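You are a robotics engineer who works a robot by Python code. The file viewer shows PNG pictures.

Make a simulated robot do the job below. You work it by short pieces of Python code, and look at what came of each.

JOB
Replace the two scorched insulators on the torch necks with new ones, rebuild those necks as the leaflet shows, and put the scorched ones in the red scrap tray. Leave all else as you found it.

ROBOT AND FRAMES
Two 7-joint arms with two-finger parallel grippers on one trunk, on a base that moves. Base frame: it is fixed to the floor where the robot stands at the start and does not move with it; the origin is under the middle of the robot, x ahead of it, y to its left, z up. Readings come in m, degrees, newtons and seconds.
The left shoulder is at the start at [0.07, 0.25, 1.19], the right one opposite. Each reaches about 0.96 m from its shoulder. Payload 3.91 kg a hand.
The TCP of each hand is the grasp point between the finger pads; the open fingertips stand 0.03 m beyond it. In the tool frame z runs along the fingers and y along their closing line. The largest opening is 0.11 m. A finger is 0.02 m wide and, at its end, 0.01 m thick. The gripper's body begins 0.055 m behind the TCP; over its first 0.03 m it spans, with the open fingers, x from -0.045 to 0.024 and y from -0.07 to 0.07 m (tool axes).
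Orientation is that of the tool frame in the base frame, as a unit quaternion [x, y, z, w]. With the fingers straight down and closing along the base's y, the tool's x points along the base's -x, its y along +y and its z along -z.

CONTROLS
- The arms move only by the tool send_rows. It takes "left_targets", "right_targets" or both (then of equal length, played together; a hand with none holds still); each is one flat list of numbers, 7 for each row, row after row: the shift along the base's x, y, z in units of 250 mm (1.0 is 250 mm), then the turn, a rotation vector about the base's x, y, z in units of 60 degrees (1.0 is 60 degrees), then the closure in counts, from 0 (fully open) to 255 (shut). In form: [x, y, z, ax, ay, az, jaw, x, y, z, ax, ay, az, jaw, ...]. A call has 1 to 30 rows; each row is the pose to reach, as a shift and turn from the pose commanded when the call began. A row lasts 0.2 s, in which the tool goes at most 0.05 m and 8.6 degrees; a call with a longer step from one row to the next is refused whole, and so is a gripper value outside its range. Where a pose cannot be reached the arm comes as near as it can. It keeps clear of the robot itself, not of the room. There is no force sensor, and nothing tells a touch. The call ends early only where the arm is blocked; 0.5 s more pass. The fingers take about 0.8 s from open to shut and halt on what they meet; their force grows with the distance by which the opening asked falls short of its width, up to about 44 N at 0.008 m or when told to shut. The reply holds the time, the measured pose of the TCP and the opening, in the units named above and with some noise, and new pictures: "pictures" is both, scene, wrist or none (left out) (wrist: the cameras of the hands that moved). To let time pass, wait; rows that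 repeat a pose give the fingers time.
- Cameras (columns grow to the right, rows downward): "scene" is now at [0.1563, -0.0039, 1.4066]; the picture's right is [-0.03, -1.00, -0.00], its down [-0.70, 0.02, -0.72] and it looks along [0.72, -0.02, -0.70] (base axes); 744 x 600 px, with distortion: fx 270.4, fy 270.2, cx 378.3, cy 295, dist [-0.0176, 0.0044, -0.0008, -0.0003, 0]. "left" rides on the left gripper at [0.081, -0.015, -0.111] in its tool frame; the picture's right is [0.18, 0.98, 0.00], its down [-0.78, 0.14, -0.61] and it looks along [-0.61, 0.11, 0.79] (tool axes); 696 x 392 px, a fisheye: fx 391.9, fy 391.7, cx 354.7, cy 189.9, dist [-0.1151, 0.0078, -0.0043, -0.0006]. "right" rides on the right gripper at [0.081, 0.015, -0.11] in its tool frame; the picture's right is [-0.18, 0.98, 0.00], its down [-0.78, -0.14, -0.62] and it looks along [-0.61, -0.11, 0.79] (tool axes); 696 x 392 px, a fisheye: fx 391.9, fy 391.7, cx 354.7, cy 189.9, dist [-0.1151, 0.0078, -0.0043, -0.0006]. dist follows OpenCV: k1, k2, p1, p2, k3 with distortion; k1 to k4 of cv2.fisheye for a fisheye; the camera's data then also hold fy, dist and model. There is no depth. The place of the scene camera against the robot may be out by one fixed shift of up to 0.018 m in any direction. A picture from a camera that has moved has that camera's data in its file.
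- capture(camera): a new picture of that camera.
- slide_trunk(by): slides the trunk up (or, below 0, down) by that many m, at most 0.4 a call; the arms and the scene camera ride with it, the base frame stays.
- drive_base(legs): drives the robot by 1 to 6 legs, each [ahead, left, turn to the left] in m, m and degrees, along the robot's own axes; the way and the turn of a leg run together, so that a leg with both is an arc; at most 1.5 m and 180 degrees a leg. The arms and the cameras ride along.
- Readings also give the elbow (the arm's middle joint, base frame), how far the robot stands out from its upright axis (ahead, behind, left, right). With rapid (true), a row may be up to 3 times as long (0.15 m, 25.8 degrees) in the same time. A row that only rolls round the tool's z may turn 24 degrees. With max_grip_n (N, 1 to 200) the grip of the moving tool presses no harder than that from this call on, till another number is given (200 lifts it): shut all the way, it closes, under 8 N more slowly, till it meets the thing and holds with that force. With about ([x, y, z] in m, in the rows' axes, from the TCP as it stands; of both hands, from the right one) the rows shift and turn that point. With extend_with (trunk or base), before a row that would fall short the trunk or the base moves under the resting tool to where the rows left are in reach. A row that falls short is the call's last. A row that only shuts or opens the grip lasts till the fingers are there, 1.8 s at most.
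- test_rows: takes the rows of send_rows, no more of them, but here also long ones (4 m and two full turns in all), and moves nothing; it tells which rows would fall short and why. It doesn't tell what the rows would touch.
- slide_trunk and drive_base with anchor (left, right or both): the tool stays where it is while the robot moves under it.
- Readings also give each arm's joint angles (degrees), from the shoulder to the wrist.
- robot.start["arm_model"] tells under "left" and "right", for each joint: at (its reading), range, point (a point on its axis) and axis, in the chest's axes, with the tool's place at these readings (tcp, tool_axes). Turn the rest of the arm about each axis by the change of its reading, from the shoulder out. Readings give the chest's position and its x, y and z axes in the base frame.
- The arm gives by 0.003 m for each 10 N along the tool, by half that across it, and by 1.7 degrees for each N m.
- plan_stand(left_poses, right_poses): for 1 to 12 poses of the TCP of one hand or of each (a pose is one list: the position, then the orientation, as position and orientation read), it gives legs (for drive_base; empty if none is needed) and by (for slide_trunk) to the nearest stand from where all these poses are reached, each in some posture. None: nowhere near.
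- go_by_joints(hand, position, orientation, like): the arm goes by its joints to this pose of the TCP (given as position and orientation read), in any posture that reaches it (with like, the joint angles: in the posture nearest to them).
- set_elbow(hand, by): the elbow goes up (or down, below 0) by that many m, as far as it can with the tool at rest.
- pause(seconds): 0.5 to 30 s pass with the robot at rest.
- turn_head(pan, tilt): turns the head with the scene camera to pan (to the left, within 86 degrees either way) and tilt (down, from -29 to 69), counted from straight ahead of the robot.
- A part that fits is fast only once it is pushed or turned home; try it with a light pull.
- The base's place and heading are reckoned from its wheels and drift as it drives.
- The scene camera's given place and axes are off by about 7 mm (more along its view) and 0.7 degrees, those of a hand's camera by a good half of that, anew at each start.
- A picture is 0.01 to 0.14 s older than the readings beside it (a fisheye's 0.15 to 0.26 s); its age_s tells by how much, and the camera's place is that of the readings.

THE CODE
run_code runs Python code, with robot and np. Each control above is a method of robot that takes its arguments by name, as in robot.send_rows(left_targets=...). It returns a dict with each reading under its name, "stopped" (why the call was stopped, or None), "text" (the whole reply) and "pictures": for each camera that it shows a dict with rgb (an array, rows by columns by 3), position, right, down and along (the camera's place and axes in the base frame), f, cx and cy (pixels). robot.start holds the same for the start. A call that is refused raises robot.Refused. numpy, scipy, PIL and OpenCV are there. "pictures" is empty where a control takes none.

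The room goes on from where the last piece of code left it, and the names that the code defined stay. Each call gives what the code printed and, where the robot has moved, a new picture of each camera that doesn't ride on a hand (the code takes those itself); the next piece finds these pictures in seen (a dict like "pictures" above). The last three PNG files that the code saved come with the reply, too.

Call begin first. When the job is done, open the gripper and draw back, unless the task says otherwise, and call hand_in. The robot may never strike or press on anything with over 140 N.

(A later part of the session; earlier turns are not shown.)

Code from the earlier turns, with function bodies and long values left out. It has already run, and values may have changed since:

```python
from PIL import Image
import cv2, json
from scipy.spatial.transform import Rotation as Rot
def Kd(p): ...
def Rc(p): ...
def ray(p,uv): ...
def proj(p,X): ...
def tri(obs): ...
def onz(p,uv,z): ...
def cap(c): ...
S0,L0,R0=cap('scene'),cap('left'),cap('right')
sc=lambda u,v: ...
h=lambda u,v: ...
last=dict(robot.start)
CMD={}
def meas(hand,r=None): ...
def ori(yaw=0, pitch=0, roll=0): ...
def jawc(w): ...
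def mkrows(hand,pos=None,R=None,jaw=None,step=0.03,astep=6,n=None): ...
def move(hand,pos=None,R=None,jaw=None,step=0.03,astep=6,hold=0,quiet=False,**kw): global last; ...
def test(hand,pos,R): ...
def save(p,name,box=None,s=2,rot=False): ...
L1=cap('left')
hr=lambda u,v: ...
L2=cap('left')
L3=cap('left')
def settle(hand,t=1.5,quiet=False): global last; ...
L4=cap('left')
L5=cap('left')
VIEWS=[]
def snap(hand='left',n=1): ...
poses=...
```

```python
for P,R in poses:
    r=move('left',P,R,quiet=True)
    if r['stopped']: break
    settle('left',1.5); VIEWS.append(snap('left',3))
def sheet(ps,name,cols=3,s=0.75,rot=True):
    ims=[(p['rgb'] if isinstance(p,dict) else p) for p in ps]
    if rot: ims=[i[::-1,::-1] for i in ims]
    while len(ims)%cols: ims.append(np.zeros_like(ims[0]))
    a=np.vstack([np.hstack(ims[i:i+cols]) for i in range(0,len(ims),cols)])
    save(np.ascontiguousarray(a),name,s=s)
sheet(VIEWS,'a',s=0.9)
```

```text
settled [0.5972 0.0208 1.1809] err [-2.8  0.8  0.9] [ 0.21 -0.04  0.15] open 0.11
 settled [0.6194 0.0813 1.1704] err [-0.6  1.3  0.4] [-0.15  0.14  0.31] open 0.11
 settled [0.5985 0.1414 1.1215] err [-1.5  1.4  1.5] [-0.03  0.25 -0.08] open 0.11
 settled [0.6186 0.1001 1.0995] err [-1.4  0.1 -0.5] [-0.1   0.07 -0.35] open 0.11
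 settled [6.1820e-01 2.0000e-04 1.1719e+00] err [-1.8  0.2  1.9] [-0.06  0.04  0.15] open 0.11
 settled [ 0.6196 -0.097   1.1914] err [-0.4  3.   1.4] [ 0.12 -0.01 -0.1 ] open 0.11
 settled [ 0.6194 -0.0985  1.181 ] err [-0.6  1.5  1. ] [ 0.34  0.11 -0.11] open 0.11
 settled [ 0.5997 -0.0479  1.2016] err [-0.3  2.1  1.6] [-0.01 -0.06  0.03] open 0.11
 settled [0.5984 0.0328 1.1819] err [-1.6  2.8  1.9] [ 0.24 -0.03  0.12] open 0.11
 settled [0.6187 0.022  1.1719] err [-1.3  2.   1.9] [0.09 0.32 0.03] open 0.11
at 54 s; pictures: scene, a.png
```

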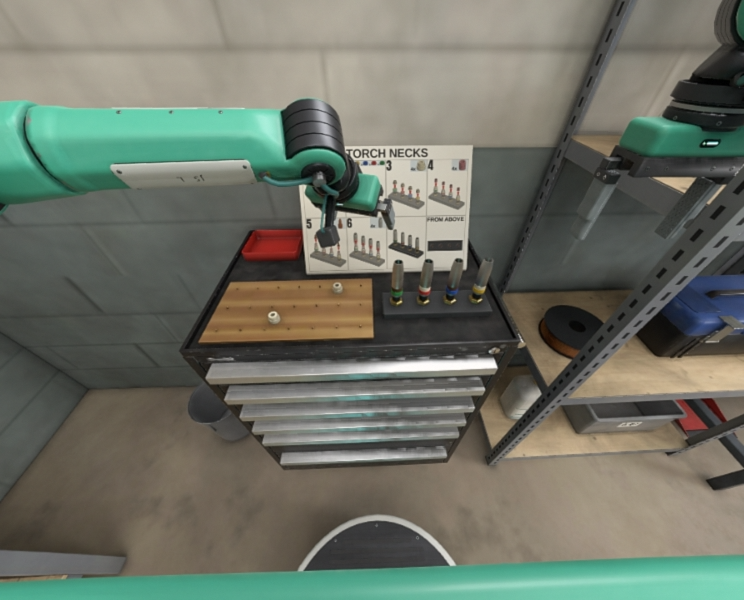

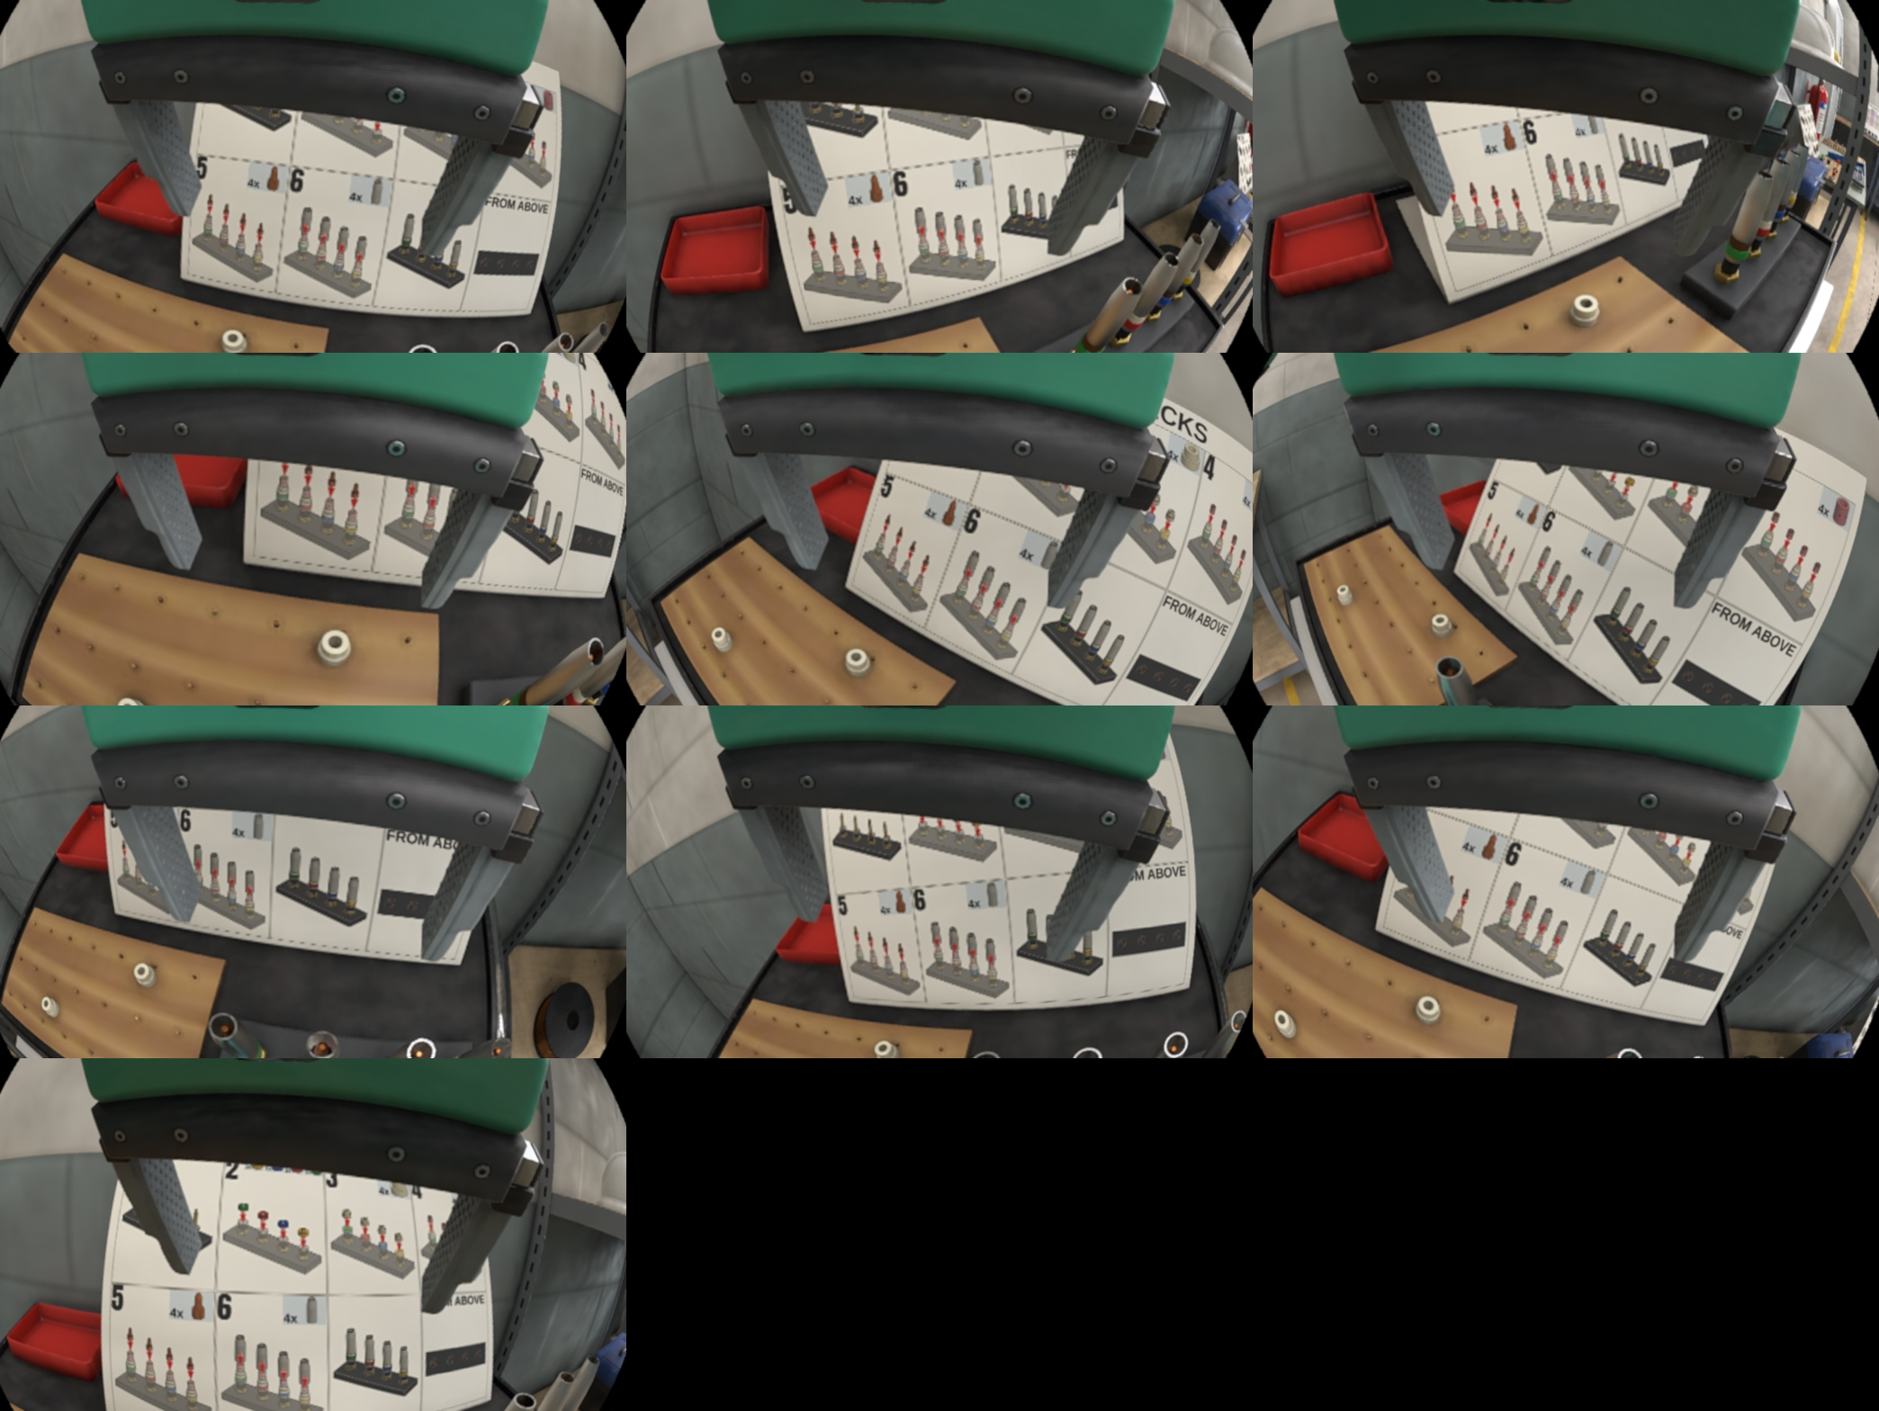

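```python
from scipy.optimize import least_squares
ALL=VIEWS+[L0,L1,L2,L3,L4,L5]
# mask of the gripper (open) in rotated 2x coordinates
def mkmask():
    m=np.full((784,1392),255,np.uint8)
    for poly in [[(165,0),(1235,0),(1200,180),(1225,240),(1185,365),(1135,370),(1060,510),(990,580),(925,580),(925,470),(1000,315),(700,262),(400,240),(462,410),(430,495),(375,485),(310,400),(225,240),(190,110)]]:
        cv2.fillPoly(m,[np.array(poly,np.int32)],0)
    m=cv2.resize(m,(696,392),interpolation=cv2.INTER_NEAREST)[::-1,::-1].copy()
    yy,xx=np.mgrid[:392,:696]; m[np.hypot(xx-354.7,yy-189.9)>335]=0
    return m
MASK=mkmask()
sift=cv2.SIFT_create()
def feats(p):
    g=cv2.cvtColor(p['rgb'],cv2.COLOR_RGB2GRAY); g=cv2.resize(g,None,fx=2,fy=2,interpolation=cv2.INTER_CUBIC)
    k,d=sift.detectAndCompute(g,cv2.resize(MASK,None,fx=2,fy=2)); return np.array([x.pt for x in k])/2-.25,d
F=[feats(p) for p in ALL[:10]]
pts=[]
bf=cv2.BFMatcher()
for i in range(10):
  for j in range(i+1,10):
    if np.linalg.norm(ALL[i]['position']-ALL[j]['position'])<0.08: continue
    for m,n in bf.knnMatch(F[i][1],F[j][1],k=2):
        if m.distance<0.7*n.distance:
            X,e=tri([(ALL[i],F[i][0][m.queryIdx]),(ALL[j],F[j][0][m.trainIdx])])
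            if np.abs(e).max()<3 and 0.69<X[0]<0.95 and X[2]>0.97 and -0.26<X[1]<0.17: pts.append(X)
pts=np.array(pts); print(len(pts))
f=least_squares(lambda a:pts[:,0]-(a[0]+a[1]*pts[:,1]+a[2]*(pts[:,2]-0.96)),[0.7,0,0.5],loss='soft_l1',f_scale=0.002); print(f.x,np.median(np.abs(f.fun)))
PL=f.x
print([np.round(v['R'].inv().apply(v['position']-v['tcp']),4) for v in VIEWS])
```

```text
1529
[ 0.69837714 -0.01012399  0.55336862] 0.0026423875788351703
[array([ 0.0799, -0.0153, -0.1104]), array([ 0.0804, -0.0162, -0.1104]), array([ 0.0805, -0.0146, -0.1097]), array([ 0.0816, -0.0147, -0.1119]), array([ 0.0801, -0.015 , -0.109 ]), array([ 0.0821, -0.0143, -0.1103]), array([ 0.082 , -0.0146, -0.1109]), array([ 0.0806, -0.0155, -0.1096]), array([ 0.0805, -0.0156, -0.1106]), array([ 0.0807, -0.0142, -0.1089])]
at 54 s; pictures: none, as the robot has not moved
```

```python
def plane_axes(PL):
    o=np.array([PL[0],0,0.96]); eu=np.array([-PL[1],-1,0]); eu/=np.linalg.norm(eu)
    n=np.array([1,-PL[1],-PL[2]]); n/=np.linalg.norm(n); ev=np.cross(n,eu); 
    if ev[2]>0: ev=-ev
    return o,eu,ev
RES=0.0005
def grid(PL):
    o,eu,ev=plane_axes(PL)
    u=np.arange(-0.17,0.255,RES); v=np.arange(-0.30,0.0,RES)
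    U,V=np.meshgrid(u,v); return o+U[...,None]*eu+V[...,None]*ev
def rect(p,G):
    uv=proj(p,G.reshape(-1,3)).reshape(*G.shape[:2],2).astype(np.float32)
    g=cv2.cvtColor(p['rgb'],cv2.COLOR_RGB2GRAY).astype(np.float32)
    return cv2.remap(g,uv[...,0],uv[...,1],cv2.INTER_CUBIC),cv2.remap(MASK,uv[...,0],uv[...,1],cv2.INTER_NEAREST)>0,uv
def corr(p,x):
    q=dict(p); R=Rc(p); q['position']=p['position']+R@x[:3]; R2=R@Rot.from_rotvec(x[3:6]).as_matrix()
    q['right'],q['down'],q['along']=R2.T; return q
def tracks(cams,PL,sr=14):
    G=grid(PL); Rs=[rect(p,G) for p in cams]
    w=24; T=[]
    ref=np.nanmedian([np.where(m,g/np.median(g[m]),np.nan) for g,m,_ in Rs],0); ref=np.nan_to_num(ref,nan=1).astype(np.float32)
    cs=cv2.goodFeaturesToTrack(cv2.GaussianBlur(ref,(0,0),2),150,0.03,25,blockSize=15).reshape(-1,2).astype(int)
    for cx,cy in cs:
        W=w+sr
        if cx<W or cy<W or cx>=G.shape[1]-W-1 or cy>=G.shape[0]-W-1: continue
        ok=[i for i,(g,m,_) in enumerate(Rs) if m[cy-w-6:cy+w+7,cx-w-6:cx+w+7].all()]
        if len(ok)<3: continue
        i0=max(ok,key=lambda i:abs(np.linalg.det(np.array([Rs[i][2][cy,cx+1]-Rs[i][2][cy,cx],Rs[i][2][cy+1,cx]-Rs[i][2][cy,cx]]))))
        t=Rs[i0][0][cy-w:cy+w+1,cx-w:cx+w+1]; obs=[]
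        for i in ok:
            c=cv2.matchTemplate(Rs[i][0][cy-W:cy+W+1,cx-W:cx+W+1],t,cv2.TM_CCOEFF_NORMED)
            y,x=np.unravel_index(c.argmax(),c.shape)
            if c.max()<0.88 or min(x,y)==0 or max(x,y)==2*sr: continue
            dx=.5*(c[y,x-1]-c[y,x+1])/(c[y,x-1]-2*c[y,x]+c[y,x+1]); dy=.5*(c[y-1,x]-c[y+1,x])/(c[y-1,x]-2*c[y,x]+c[y+1,x])
            X=G[cy,cx]+(G[0,1]-G[0,0])*(x+dx-sr)+(G[1,0]-G[0,0])*(y+dy-sr)
            obs.append((i,proj(cams[i],X)))
        if len(obs)>=3: T.append((G[cy,cx],obs))
    return T,ref
def ba(raw,T,x0,PL,free=False):
    idx=[[ (k,uv) for k,(X,obs) in enumerate(T) for (j,uv) in obs if j==i] for i in range(len(raw))]
    o,eu,ev=plane_axes(PL); ab=np.array([[ (X-o)@eu,(X-o)@ev] for X,_ in T]); n=len(raw)
    def res(z,full=False):
        o,eu,ev=plane_axes(z[6:9]); A=z[9:9+2*len(T)].reshape(-1,2); X=o+A[:,:1]*eu+A[:,1:]*ev; out=[]
        D=z[9+2*len(T):].reshape(-1,6)
        for i,p in enumerate(raw):
            if not idx[i]: out.append(np.zeros(0)); continue
            q=corr(p,z[:6]+(D[i] if free else 0))
            out.append((proj(q,X[[k for k,_ in idx[i]]])-np.array([uv for _,uv in idx[i]])).ravel())
        if full: return out
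        if free: out.append((D/np.array([.0007]*3+[.002]*3)).ravel()*0.15)
        return np.concatenate(out)
    z0=np.r_[x0,PL,ab.ravel(),np.zeros(6*n if free else 0)]
    f=least_squares(res,z0,loss='soft_l1',f_scale=0.4,x_scale=0.001,max_nfev=25)
    print('rms per view',[round(float(np.sqrt(np.mean(r**2))),2) if len(r) else None for r in res(f.x,True)])
    return f.x[:6],f.x[6:9],f.x[9+2*len(T):].reshape(-1,6)
raw=VIEWS+[L0]
XL=np.zeros(6)
for it in range(2):
    T,ref=tracks([corr(p,XL) for p in raw],PL); print(len(T))
    XL,PL,_=ba(raw,T,XL,PL); print(np.round(XL[:3]*1000,2),np.round(np.degrees(XL[3:]),3),PL)
x2,pl2,D=ba(raw,T,XL,PL,True); print(np.round(x2[:3]*1000,2),np.round(np.degrees(x2[3:]),3),pl2)
print(np.round(np.c_[D[:,:3]*1000,np.degrees(D[:,3:])],2))
Image.fromarray(np.clip(ref*200,0,255).astype(np.uint8)).resize((1700,1200),Image.BICUBIC).save('a.png')
```

```text
code12:22: RuntimeWarning: All-NaN slice encountered
  ref=np.nanmedian([np.where(m,g/np.median(g[m]),np.nan) for g,m,_ in Rs],0); ref=np.nan_to_num(ref,nan=1).astype(np.float32)
63
rms per view [0.91, 0.38, 1.21, 0.45, 0.22, 0.36, 0.8, 0.32, 0.3, 0.7, 0.25]
[-1.15 -3.11 -1.44] [ 0.365  0.417 -0.294] [ 0.69825444 -0.01637976  0.57299348]
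61
rms per view [0.93, 0.41, 1.21, 0.47, 0.21, 0.37, 0.79, 0.32, 0.3, 0.69, 0.26]
[-1.3  -3.1  -1.44] [ 0.361  0.438 -0.286] [ 0.69829496 -0.01631619  0.5723764 ]
rms per view [0.07, 0.07, 0.09, 0.06, 0.07, 0.08, 0.06, 0.1, 0.06, 0.06, 0.07]
[-1.66 -2.36 -1.11] [0.088 0.384 0.022] [ 0.69778242 -0.01479579  0.5771784 ]
[[ 0.69 -0.29 -0.42  0.06  0.04  0.02]
 [ 0.76  0.28 -0.56 -0.02  0.01  0.03]
 [-0.48 -0.28  0.19  0.01  0.01 -0.09]
 [-0.04  0.88  0.59 -0.08 -0.04 -0.06]
 [-0.44 -0.16 -0.64 -0.04 -0.   -0.03]
 [-0.52 -0.21  0.22  0.09 -0.07 -0.04]
 [ 0.4   0.21  0.78 -0.01  0.08  0.12]
 [ 0.67 -0.12 -0.2  -0.02  0.01  0.1 ]
 [-0.29 -0.4   0.62  0.03  0.03  0.  ]
 [-0.88  0.3  -0.31  0.01 -0.01 -0.01]
 [ 0.16 -0.12 -0.22 -0.03 -0.06 -0.04]]
at 54 s; pictures: a.png
```

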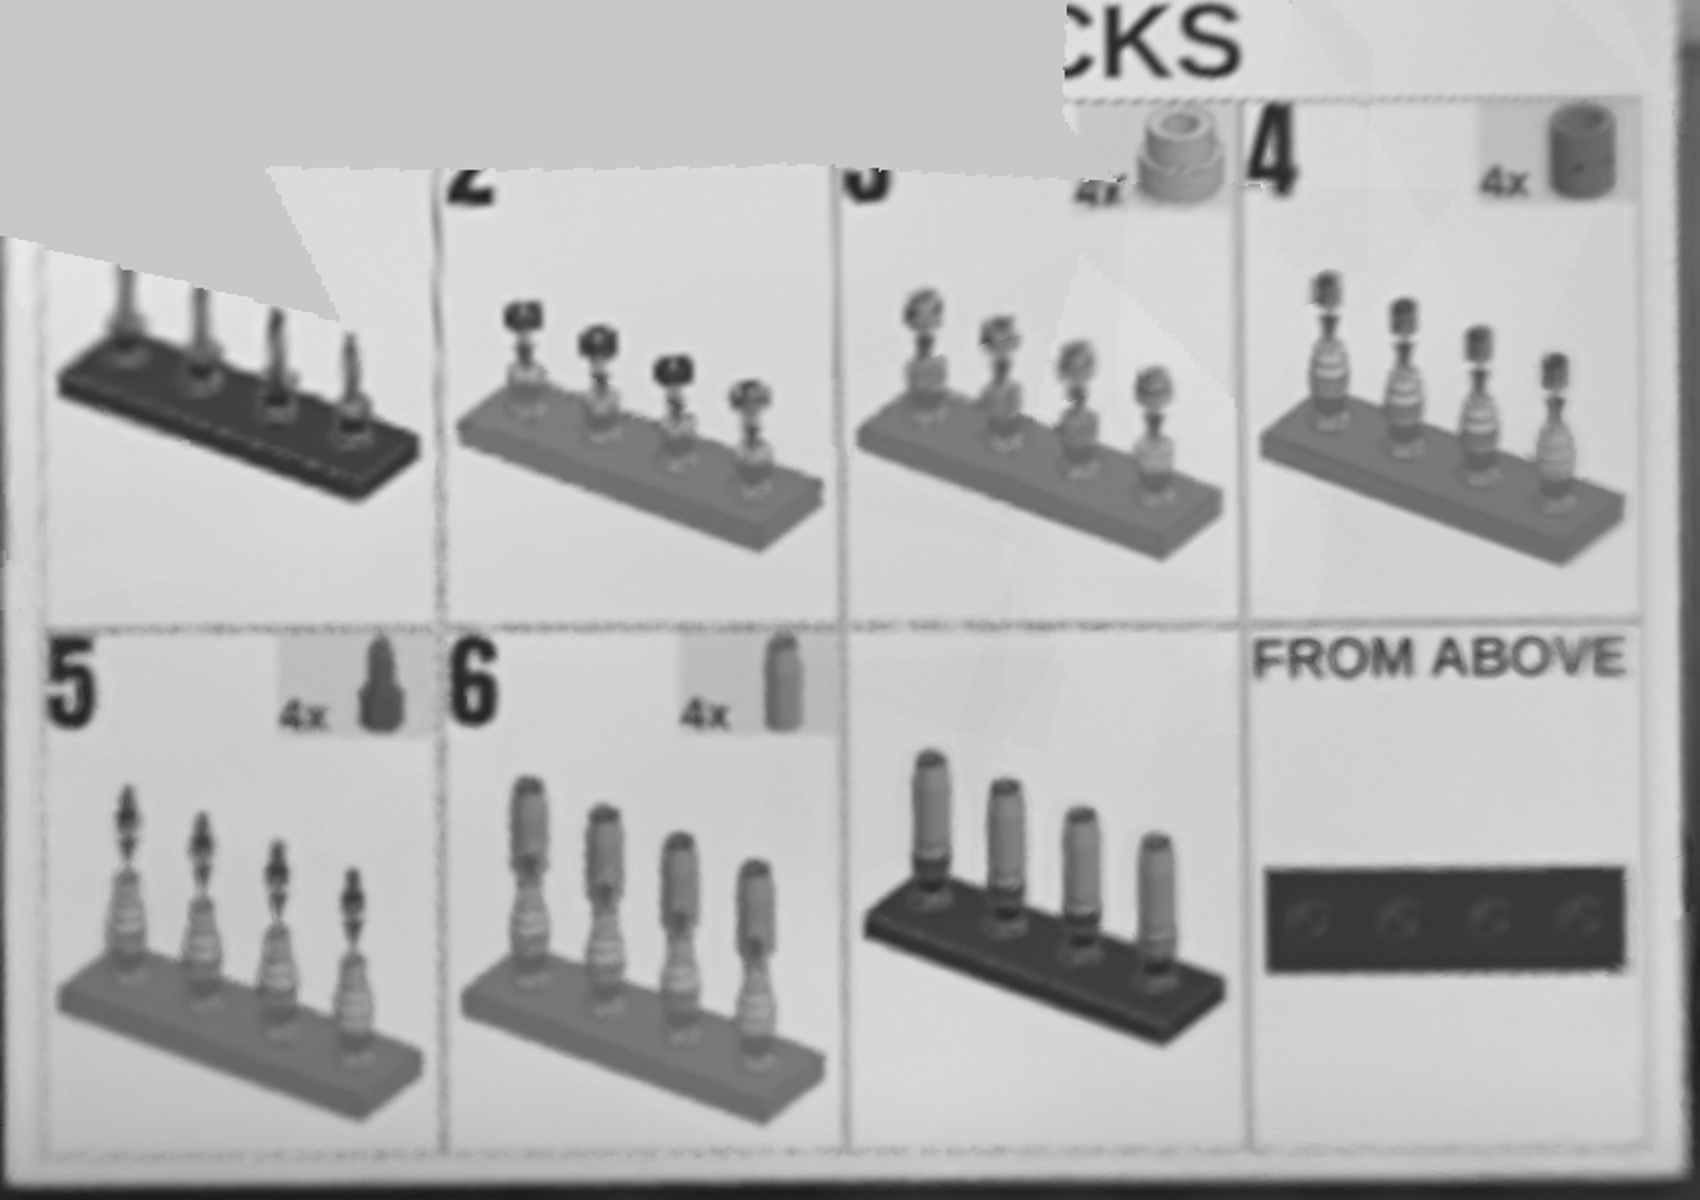

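```python
XL=x2.copy(); PL=pl2.copy()
NOMp=np.mean([v['R'].inv().apply(v['position']-v['tcp']) for v in VIEWS],0)
NOMR=Rot.concatenate([v['R'].inv()*Rot.from_matrix(Rc(v)) for v in VIEWS]).mean()
print(NOMp,NOMR.as_matrix().T)
MNT={'left':[NOMp+NOMR.apply(XL[:3]),NOMR*Rot.from_rotvec(XL[3:])]}
NOM={'left':[NOMp,NOMR]}
def tcp_from_cam(q,hand='left'):
    R=Rot.from_matrix(Rc(q))*MNT[hand][1].inv(); return q['position']-R.apply(MNT[hand][0]),R
def cam_from_tcp(P,R,base,hand='left'):
    q=dict(base); q['position']=P+R.apply(MNT[hand][0]); q['right'],q['down'],q['along']=(R*MNT[hand][1]).as_matrix().T; return q
for i,(v,(P,R)) in enumerate(zip(VIEWS,poses)):
    t,Rt=tcp_from_cam(corr(v,XL+D[i]))
    print('true-cmd',np.round((t-P)*1000,1),np.round((Rt*R.inv()).as_rotvec(degrees=True),2),' meas-true',np.round((v['tcp']-t)*1000,1),np.round((v['R']*Rt.inv()).as_rotvec(degrees=True),2))
move('left',[0.62,0.02,1.17],ori(0,20),quiet=True)
FG=[]
for w in [0.06,0.03,0.0]:
    move('left',jaw=jawc(w)); settle('left',0.8); FG.append(snap('left',3))
from PIL import ImageDraw
def view(p,box=None,s=4,lines=(),marks=(),name=None,rot=True):
    # box in raw px; lines: list of (Nx2 px, colour); picture is turned by 180 if rot
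    H,W=p['rgb'].shape[:2]; box=box or (0,0,W,H); box=tuple(int(b) for b in box)
    im=Image.fromarray(p['rgb']).crop(box); im=im.resize((int(im.width*s),int(im.height*s)),Image.BICUBIC); d=ImageDraw.Draw(im)
    T=lambda uv:[tuple(x) for x in (np.array(uv).reshape(-1,2)+.5-box[:2])*s-.5]
    for uv,c in lines: d.line(T(uv),fill=c,width=1)
    for uv,c in marks:
        for x,y in T(uv): d.line([(x-5,y),(x+5,y)],fill=c); d.line([(x,y-5),(x,y+5)],fill=c)
    if rot: im=im.rotate(180)
    if name: im.save(name+'.png')
    return im
def toolcam(p,hand='left'): return cam_from_tcp(np.zeros(3),Rot.identity(),p,hand)
def fingerlines(p,w,hand='left'):
    q=toolcam(p,hand); L=[]
    for sg in (1,-1):
        pts=np.array([[0.01,sg*w/2,-0.04],[0.01,sg*w/2,0.03],[-0.01,sg*w/2,0.03],[-0.01,sg*w/2,-0.04]])
        pts=np.vstack([np.linspace(pts[i],pts[i+1],10) for i in range(3)]); L.append((proj(q,pts),'red'))
    return L
def cat(ims,name,cols=None):
    cols=cols or len(ims); w=max(i.width for i in ims); hh=max(i.height for i in ims); o=Image.new('RGB',(w*cols,hh*((len(ims)+cols-1)//cols)))
    for k,i in enumerate(ims): o.paste(i,(w*(k%cols),hh*(k//cols)))
    o.save(name+'.png')
cat([view(p,(180,70,540,290),2.6,fingerlines(p,p['open'])) for p in [VIEWS[0]]+FG],'a',2)
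```

```text
[ 0.08082254 -0.01502591 -0.11018229] [[ 1.77999545e-01  9.84030502e-01 -3.66118821e-04]
 [-7.75679284e-01  1.40082300e-01 -6.15384918e-01]
 [-6.05506243e-01  1.09822226e-01  7.88226661e-01]]
true-cmd [-2.7  0.7  1.2] [ 0.14  0.06 -0.01]  meas-true [-0.1  0.1 -0.3] [ 0.06 -0.1   0.16]
true-cmd [-1.1  0.8  1.2] [-0.12  0.16  0.21]  meas-true [ 0.5  0.5 -0.8] [-0.03 -0.02  0.1 ]
true-cmd [-0.9  1.   1.2] [-0.03  0.07 -0.05]  meas-true [-0.6  0.4  0.3] [-0.    0.18 -0.03]
true-cmd [-1.3  0.9  1.3] [-0.01  0.09 -0.23]  meas-true [-0.1 -0.8 -1.8] [-0.09 -0.01 -0.12]
true-cmd [-1.  -0.2  1.3] [-0.11  0.01  0.11]  meas-true [-0.8  0.4  0.6] [0.05 0.03 0.05]
true-cmd [-1.4  2.5  0.7] [ 0.05  0.01 -0.05]  meas-true [1.  0.5 0.7] [ 0.07 -0.02 -0.05]
true-cmd [-1.   2.6  1.4] [ 0.4  -0.   -0.11]  meas-true [ 0.4 -1.1 -0.4] [-0.06  0.12 -0.01]
true-cmd [-0.4  2.4  1.1] [-0.   -0.    0.04]  meas-true [ 0.1 -0.3  0.5] [-0.01 -0.06 -0.01]
true-cmd [-1.3  2.   1.9] [0.21 0.06 0.17]  meas-true [-0.3  0.8  0. ] [ 0.03 -0.1  -0.05]
true-cmd [-0.6  1.7  1.5] [0.08 0.28 0.04]  meas-true [-0.7  0.3  0.4] [ 0.01  0.03 -0.02]
left t 56.6 pos [0.6173 0.0213 1.1709] err mm [-2.7  1.3  0.9] rot err [0.23 0.08 0.04] open 0.0603
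 settled [0.6174 0.0213 1.1709] err [-2.6  1.3  0.9] [0.23 0.08 0.04] open 0.0603
left t 58.2 pos [0.6177 0.0212 1.171 ] err mm [-2.3  1.2  1. ] rot err [0.34 0.19 0.06] open 0.0302
 settled [0.6177 0.0212 1.171 ] err [-2.3  1.2  1. ] [0.34 0.19 0.06] open 0.0302
left t 59.6 pos [0.618  0.0221 1.1705] err mm [-2.   2.1  0.5] rot err [0.34 0.19 0.06] open 0.0
 settled [0.618  0.0221 1.1706] err [-2.   2.1  0.6] [0.34 0.19 0.06] open 0.0
at 60 s; pictures: scene, a.png
```

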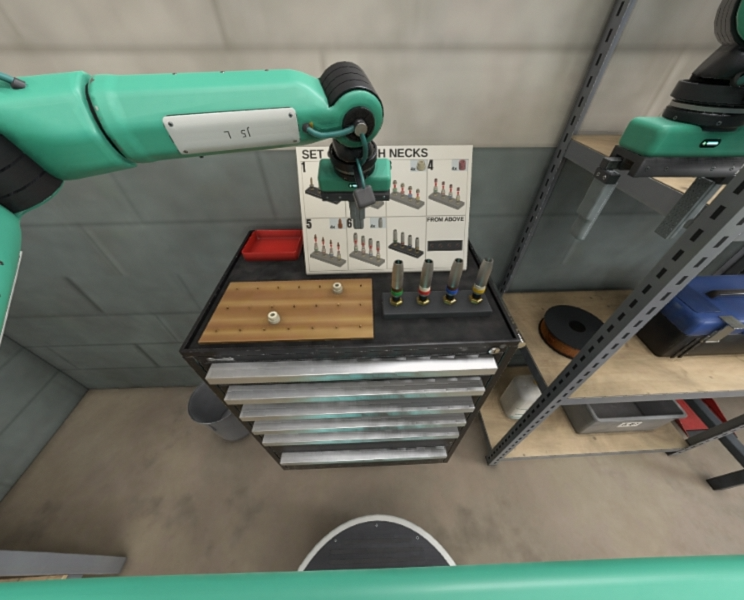

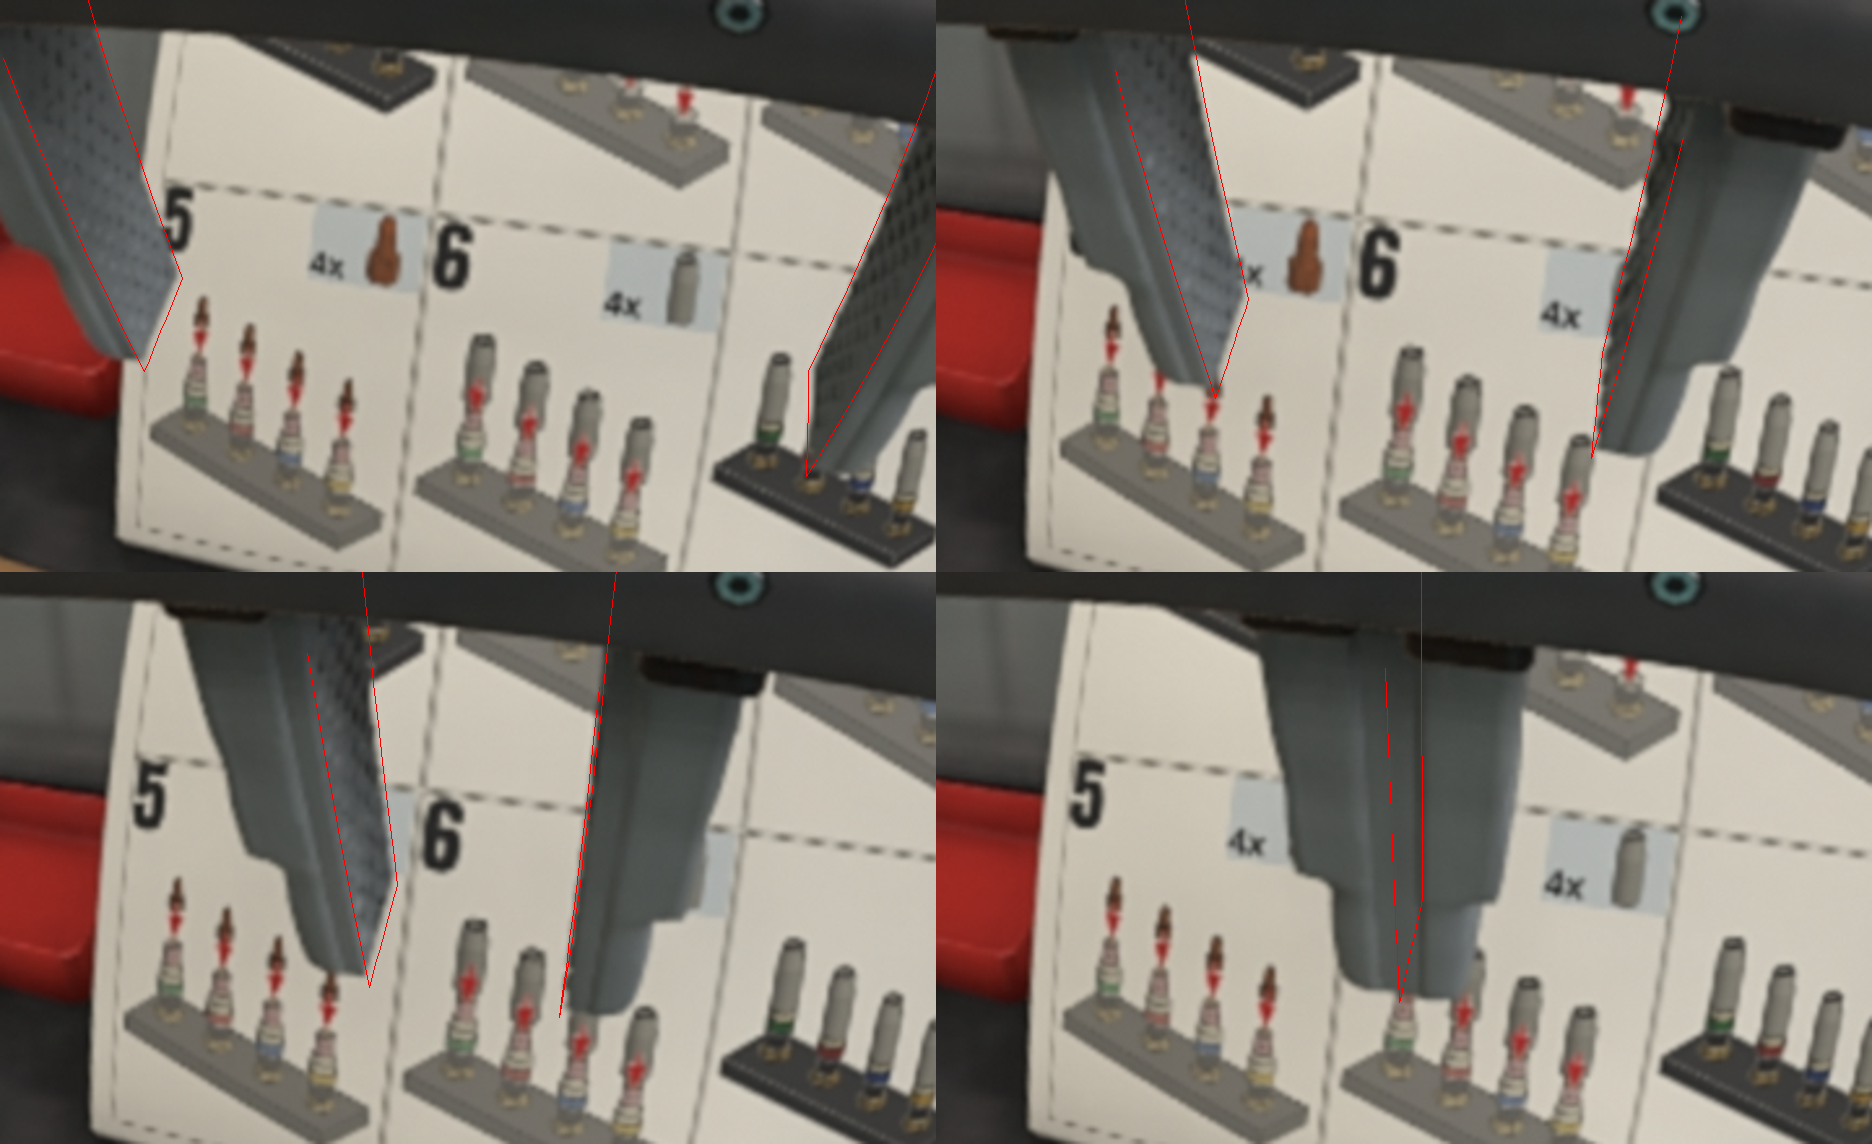

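```python
CMD['left'][0]=CMD['left'][0]+np.array([-0.0011,0.0015,0.0012]); CMD['left'][1]=Rot.from_rotvec([0.1,0.07,0],degrees=True)*CMD['left'][1]
def best(p):
    # camera with corrected mount; the two noisy readings are averaged
    hd=p['hand']; q=dict(p)
    R1=Rot.from_matrix(Rc(p))*NOM[hd][1].inv(); t1=p['position']-R1.apply(NOM[hd][0])
    R=Rot.concatenate([R1,p['R']]).mean([0.6,0.4]); t=(t1+p['tcp'])/2
    q=cam_from_tcp(t,R,p,hd); q['tcp'],q['R']=t,R; return q
def look(hand='left',t=0.8,n=3):
    settle(hand,t,True); return best(snap(hand,n))
move('left',[0.50,-0.05,1.17],ori(0,20),jaw=0,quiet=True)
NV=[]
for P,R in [([0.525,-0.08,1.09],ori(0,25)),([0.525,-0.14,1.09],ori(0,25)),([0.53,-0.17,1.15],ori(0,5)),([0.58,-0.17,1.15],ori(0,0)),([0.58,-0.055,1.15],ori(0,0)),([0.58,0.02,1.13],ori(-50,15))]:
    r=move('left',P,R)
    if r['stopped']: break
    NV.append(look())
sheet(NV,'a',2,1.35)
```

```text
left t 62.9 pos [ 0.5267 -0.0809  1.0893] err mm [ 1.7 -0.9 -0.7] rot err [ 0.17 -0.18  0.27] open 0.1102
left t 64.5 pos [ 0.5257 -0.1382  1.089 ] err mm [ 0.7  1.8 -1. ] rot err [ 0.11 -0.07  0.02] open 0.1102
left t 66.5 pos [ 0.5282 -0.1679  1.1498] err mm [-1.8  2.1 -0.2] rot err [ 0.24  0.3  -0.22] open 0.1102
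left t 68.1 pos [ 0.5798 -0.1706  1.1503] err mm [-0.2 -0.6  0.3] rot err [0.11 0.11 0.  ] open 0.1102
left t 70.2 pos [ 0.5789 -0.0556  1.1495] err mm [-1.1 -0.6 -0.5] rot err [ 0.11 -0.11 -0.11] open 0.1102
left t 73.4 pos [0.58   0.0221 1.1318] err mm [0.  2.1 1.8] rot err [ 0.12 -0.4  -0.19] open 0.1102
at 74 s; pictures: scene, a.png
```

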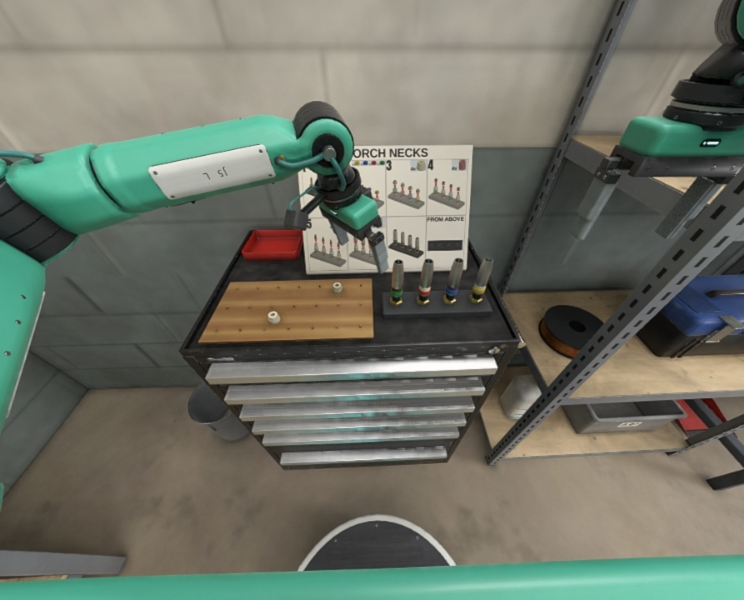

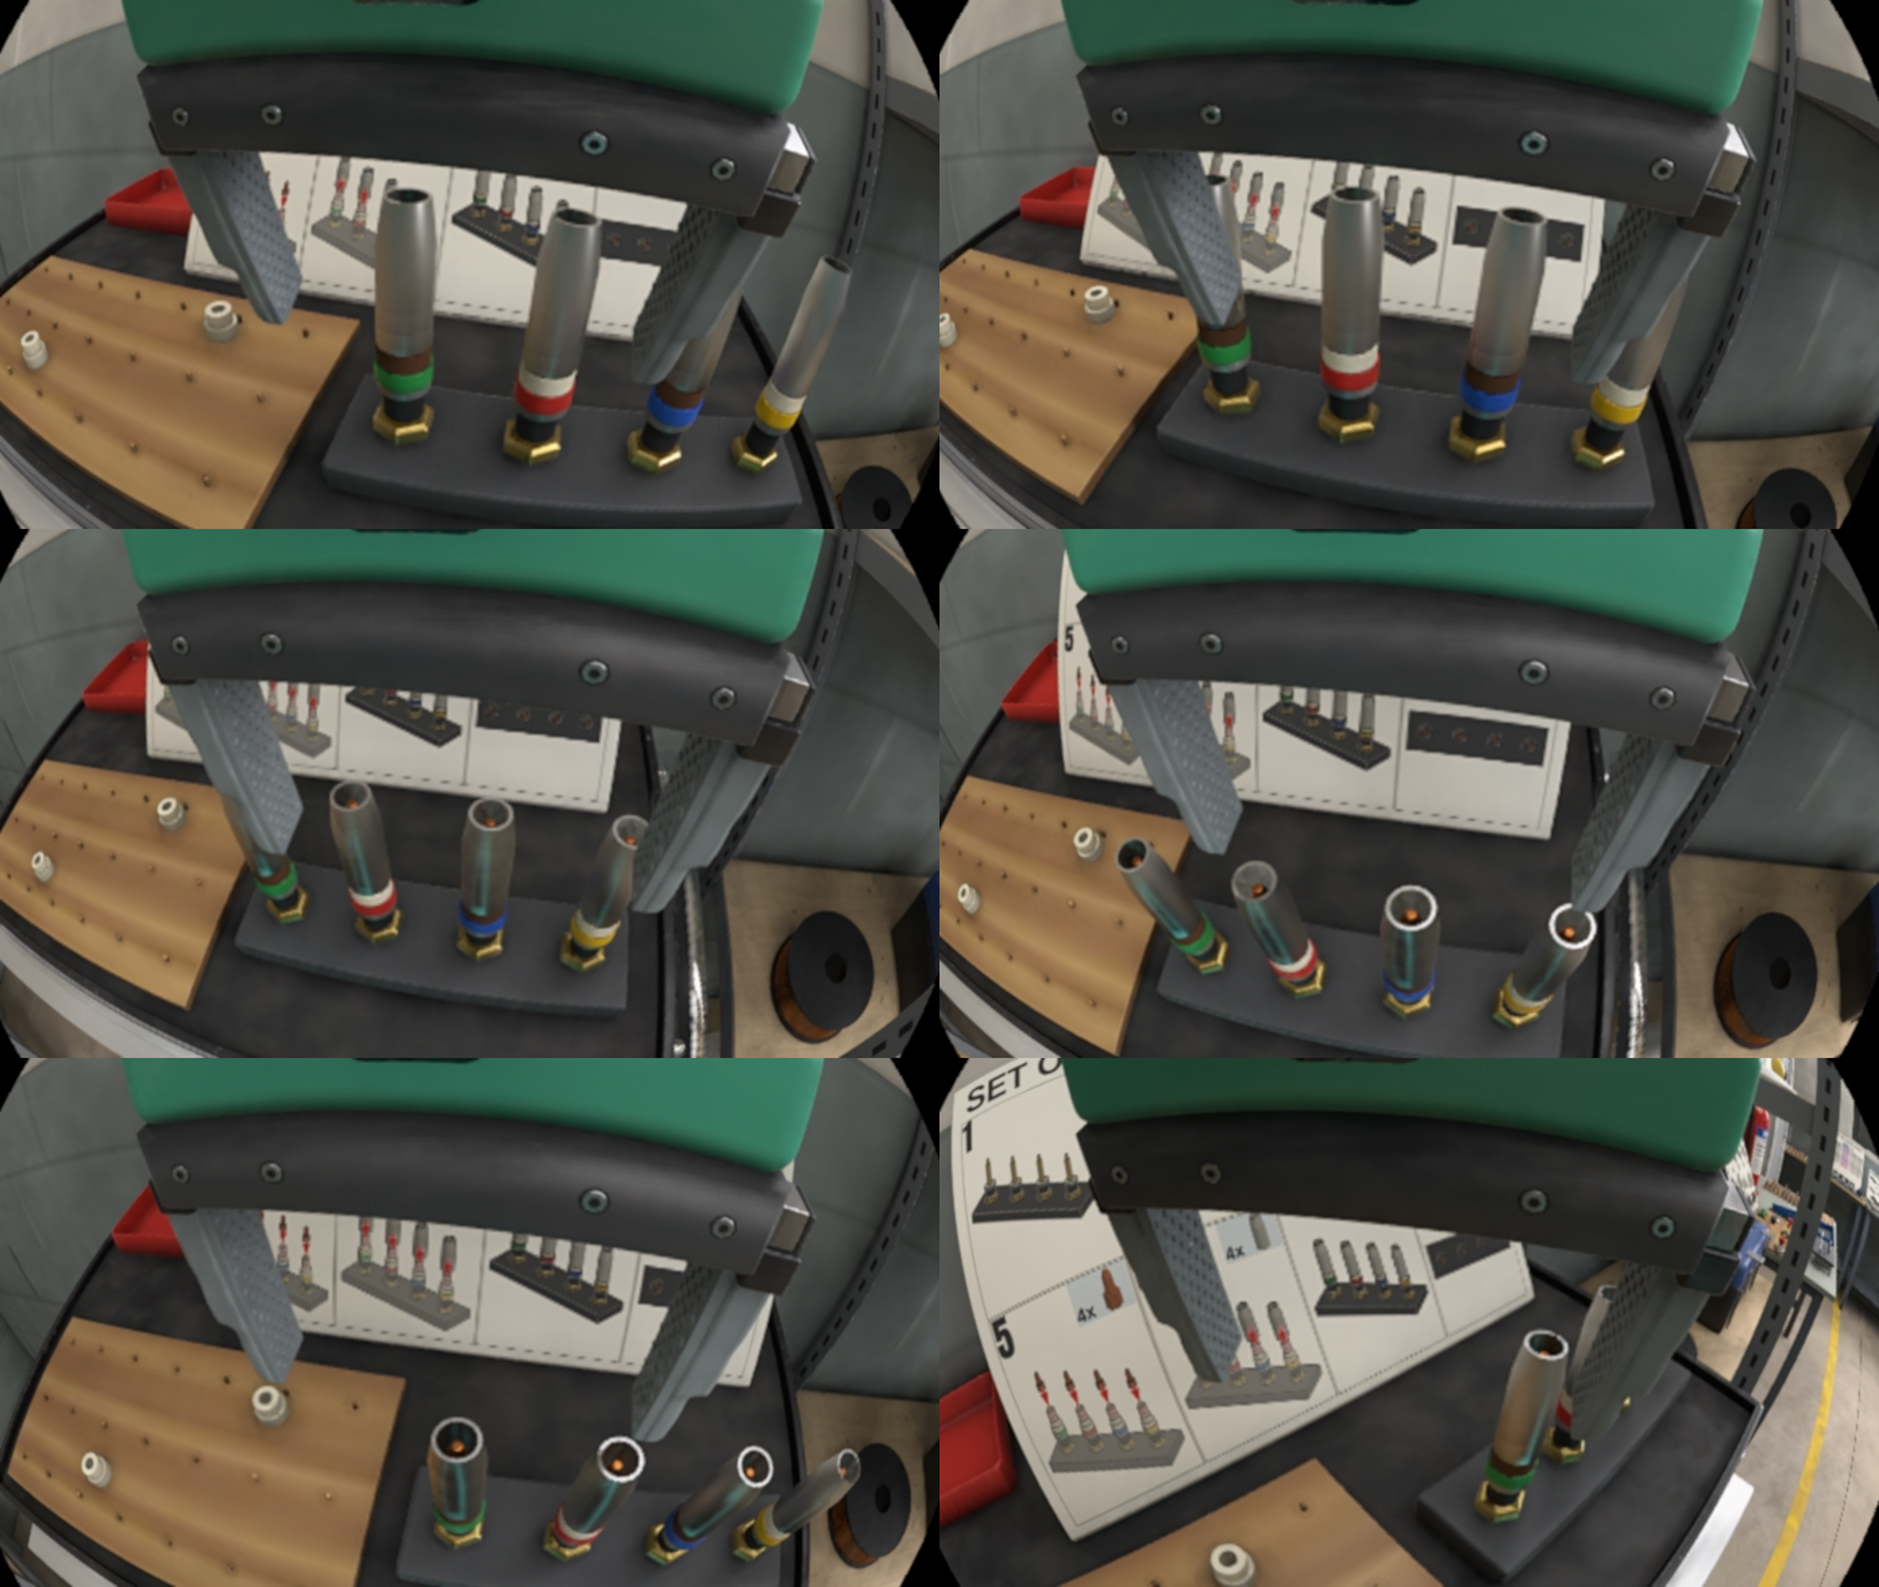

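```python
def sh(k,X,Y,s=1.35,cols=2): return (695.5-((X+.5)/s-696*(k%cols)),391.5-((Y+.5)/s-392*(k//cols)))
tops={'g':[(0,408,196),(3,1133,856),(4,458,1440),(5,1546,1345)],'r':[(0,577,217),(1,1353,194),(2,351,797),(3,1254,880),(4,620,1459)],'b':[(1,1521,216),(2,490,815),(3,1411,908),(4,754,1467)],'y':[(0,835,264),(3,1572,926),(4,848,1466)]}
TOP={}
for k,o in tops.items():
    TOP[k],e=tri([(NV[i],sh(i,x,y)) for i,x,y in o]); print(k,np.round(TOP[k],4),e)
def circ(c,z,r,a0=0,a1=360,n=48):
    a=np.radians(np.linspace(a0,a1,n)); return np.c_[c[0]+r*np.cos(a),c[1]+r*np.sin(a),np.full(n,z)]
def around(p,X,w,hh):
    u,v=proj(p,X); return (u-w/2,v-hh/2,u+w/2,v+hh/2)
ims=[]
for i,k in [(0,'g'),(1,'r'),(1,'b')]:
    p=NV[i]; c=TOP[k]
    L=[(proj(p,circ(c,z,0.0105,90,270)),'red' if round(z*100)%5==0 else 'yellow') for z in np.arange(0.98,1.091,0.01)]
    ims.append(view(p,around(p,[c[0],c[1],1.038],80,220),5,L))
ims.append(view(NV[1],around(NV[1],[*TOP['r'][:2],1.038],80,220),5))
cat(ims,'a')
```

```text
g [ 0.5775 -0.055   1.0904] [[0.2, -0.2], [0.5, 0.6], [-1.0, -0.4], [0.2, -0.3]]
r [ 0.5781 -0.1143  1.0906] [[2.3, 0.0], [-1.9, -0.8], [-0.7, 2.2], [1.3, -1.6], [-0.6, -0.5]]
b [ 0.5792 -0.174   1.09  ] [[-0.1, -1.3], [-1.1, 1.7], [1.8, -0.5], [-0.4, -0.3]]
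y [ 0.5805 -0.2344  1.0902] [[0.5, -0.3], [0.3, 0.1], [-0.7, 0.0]]
at 74 s; pictures: a.png
```

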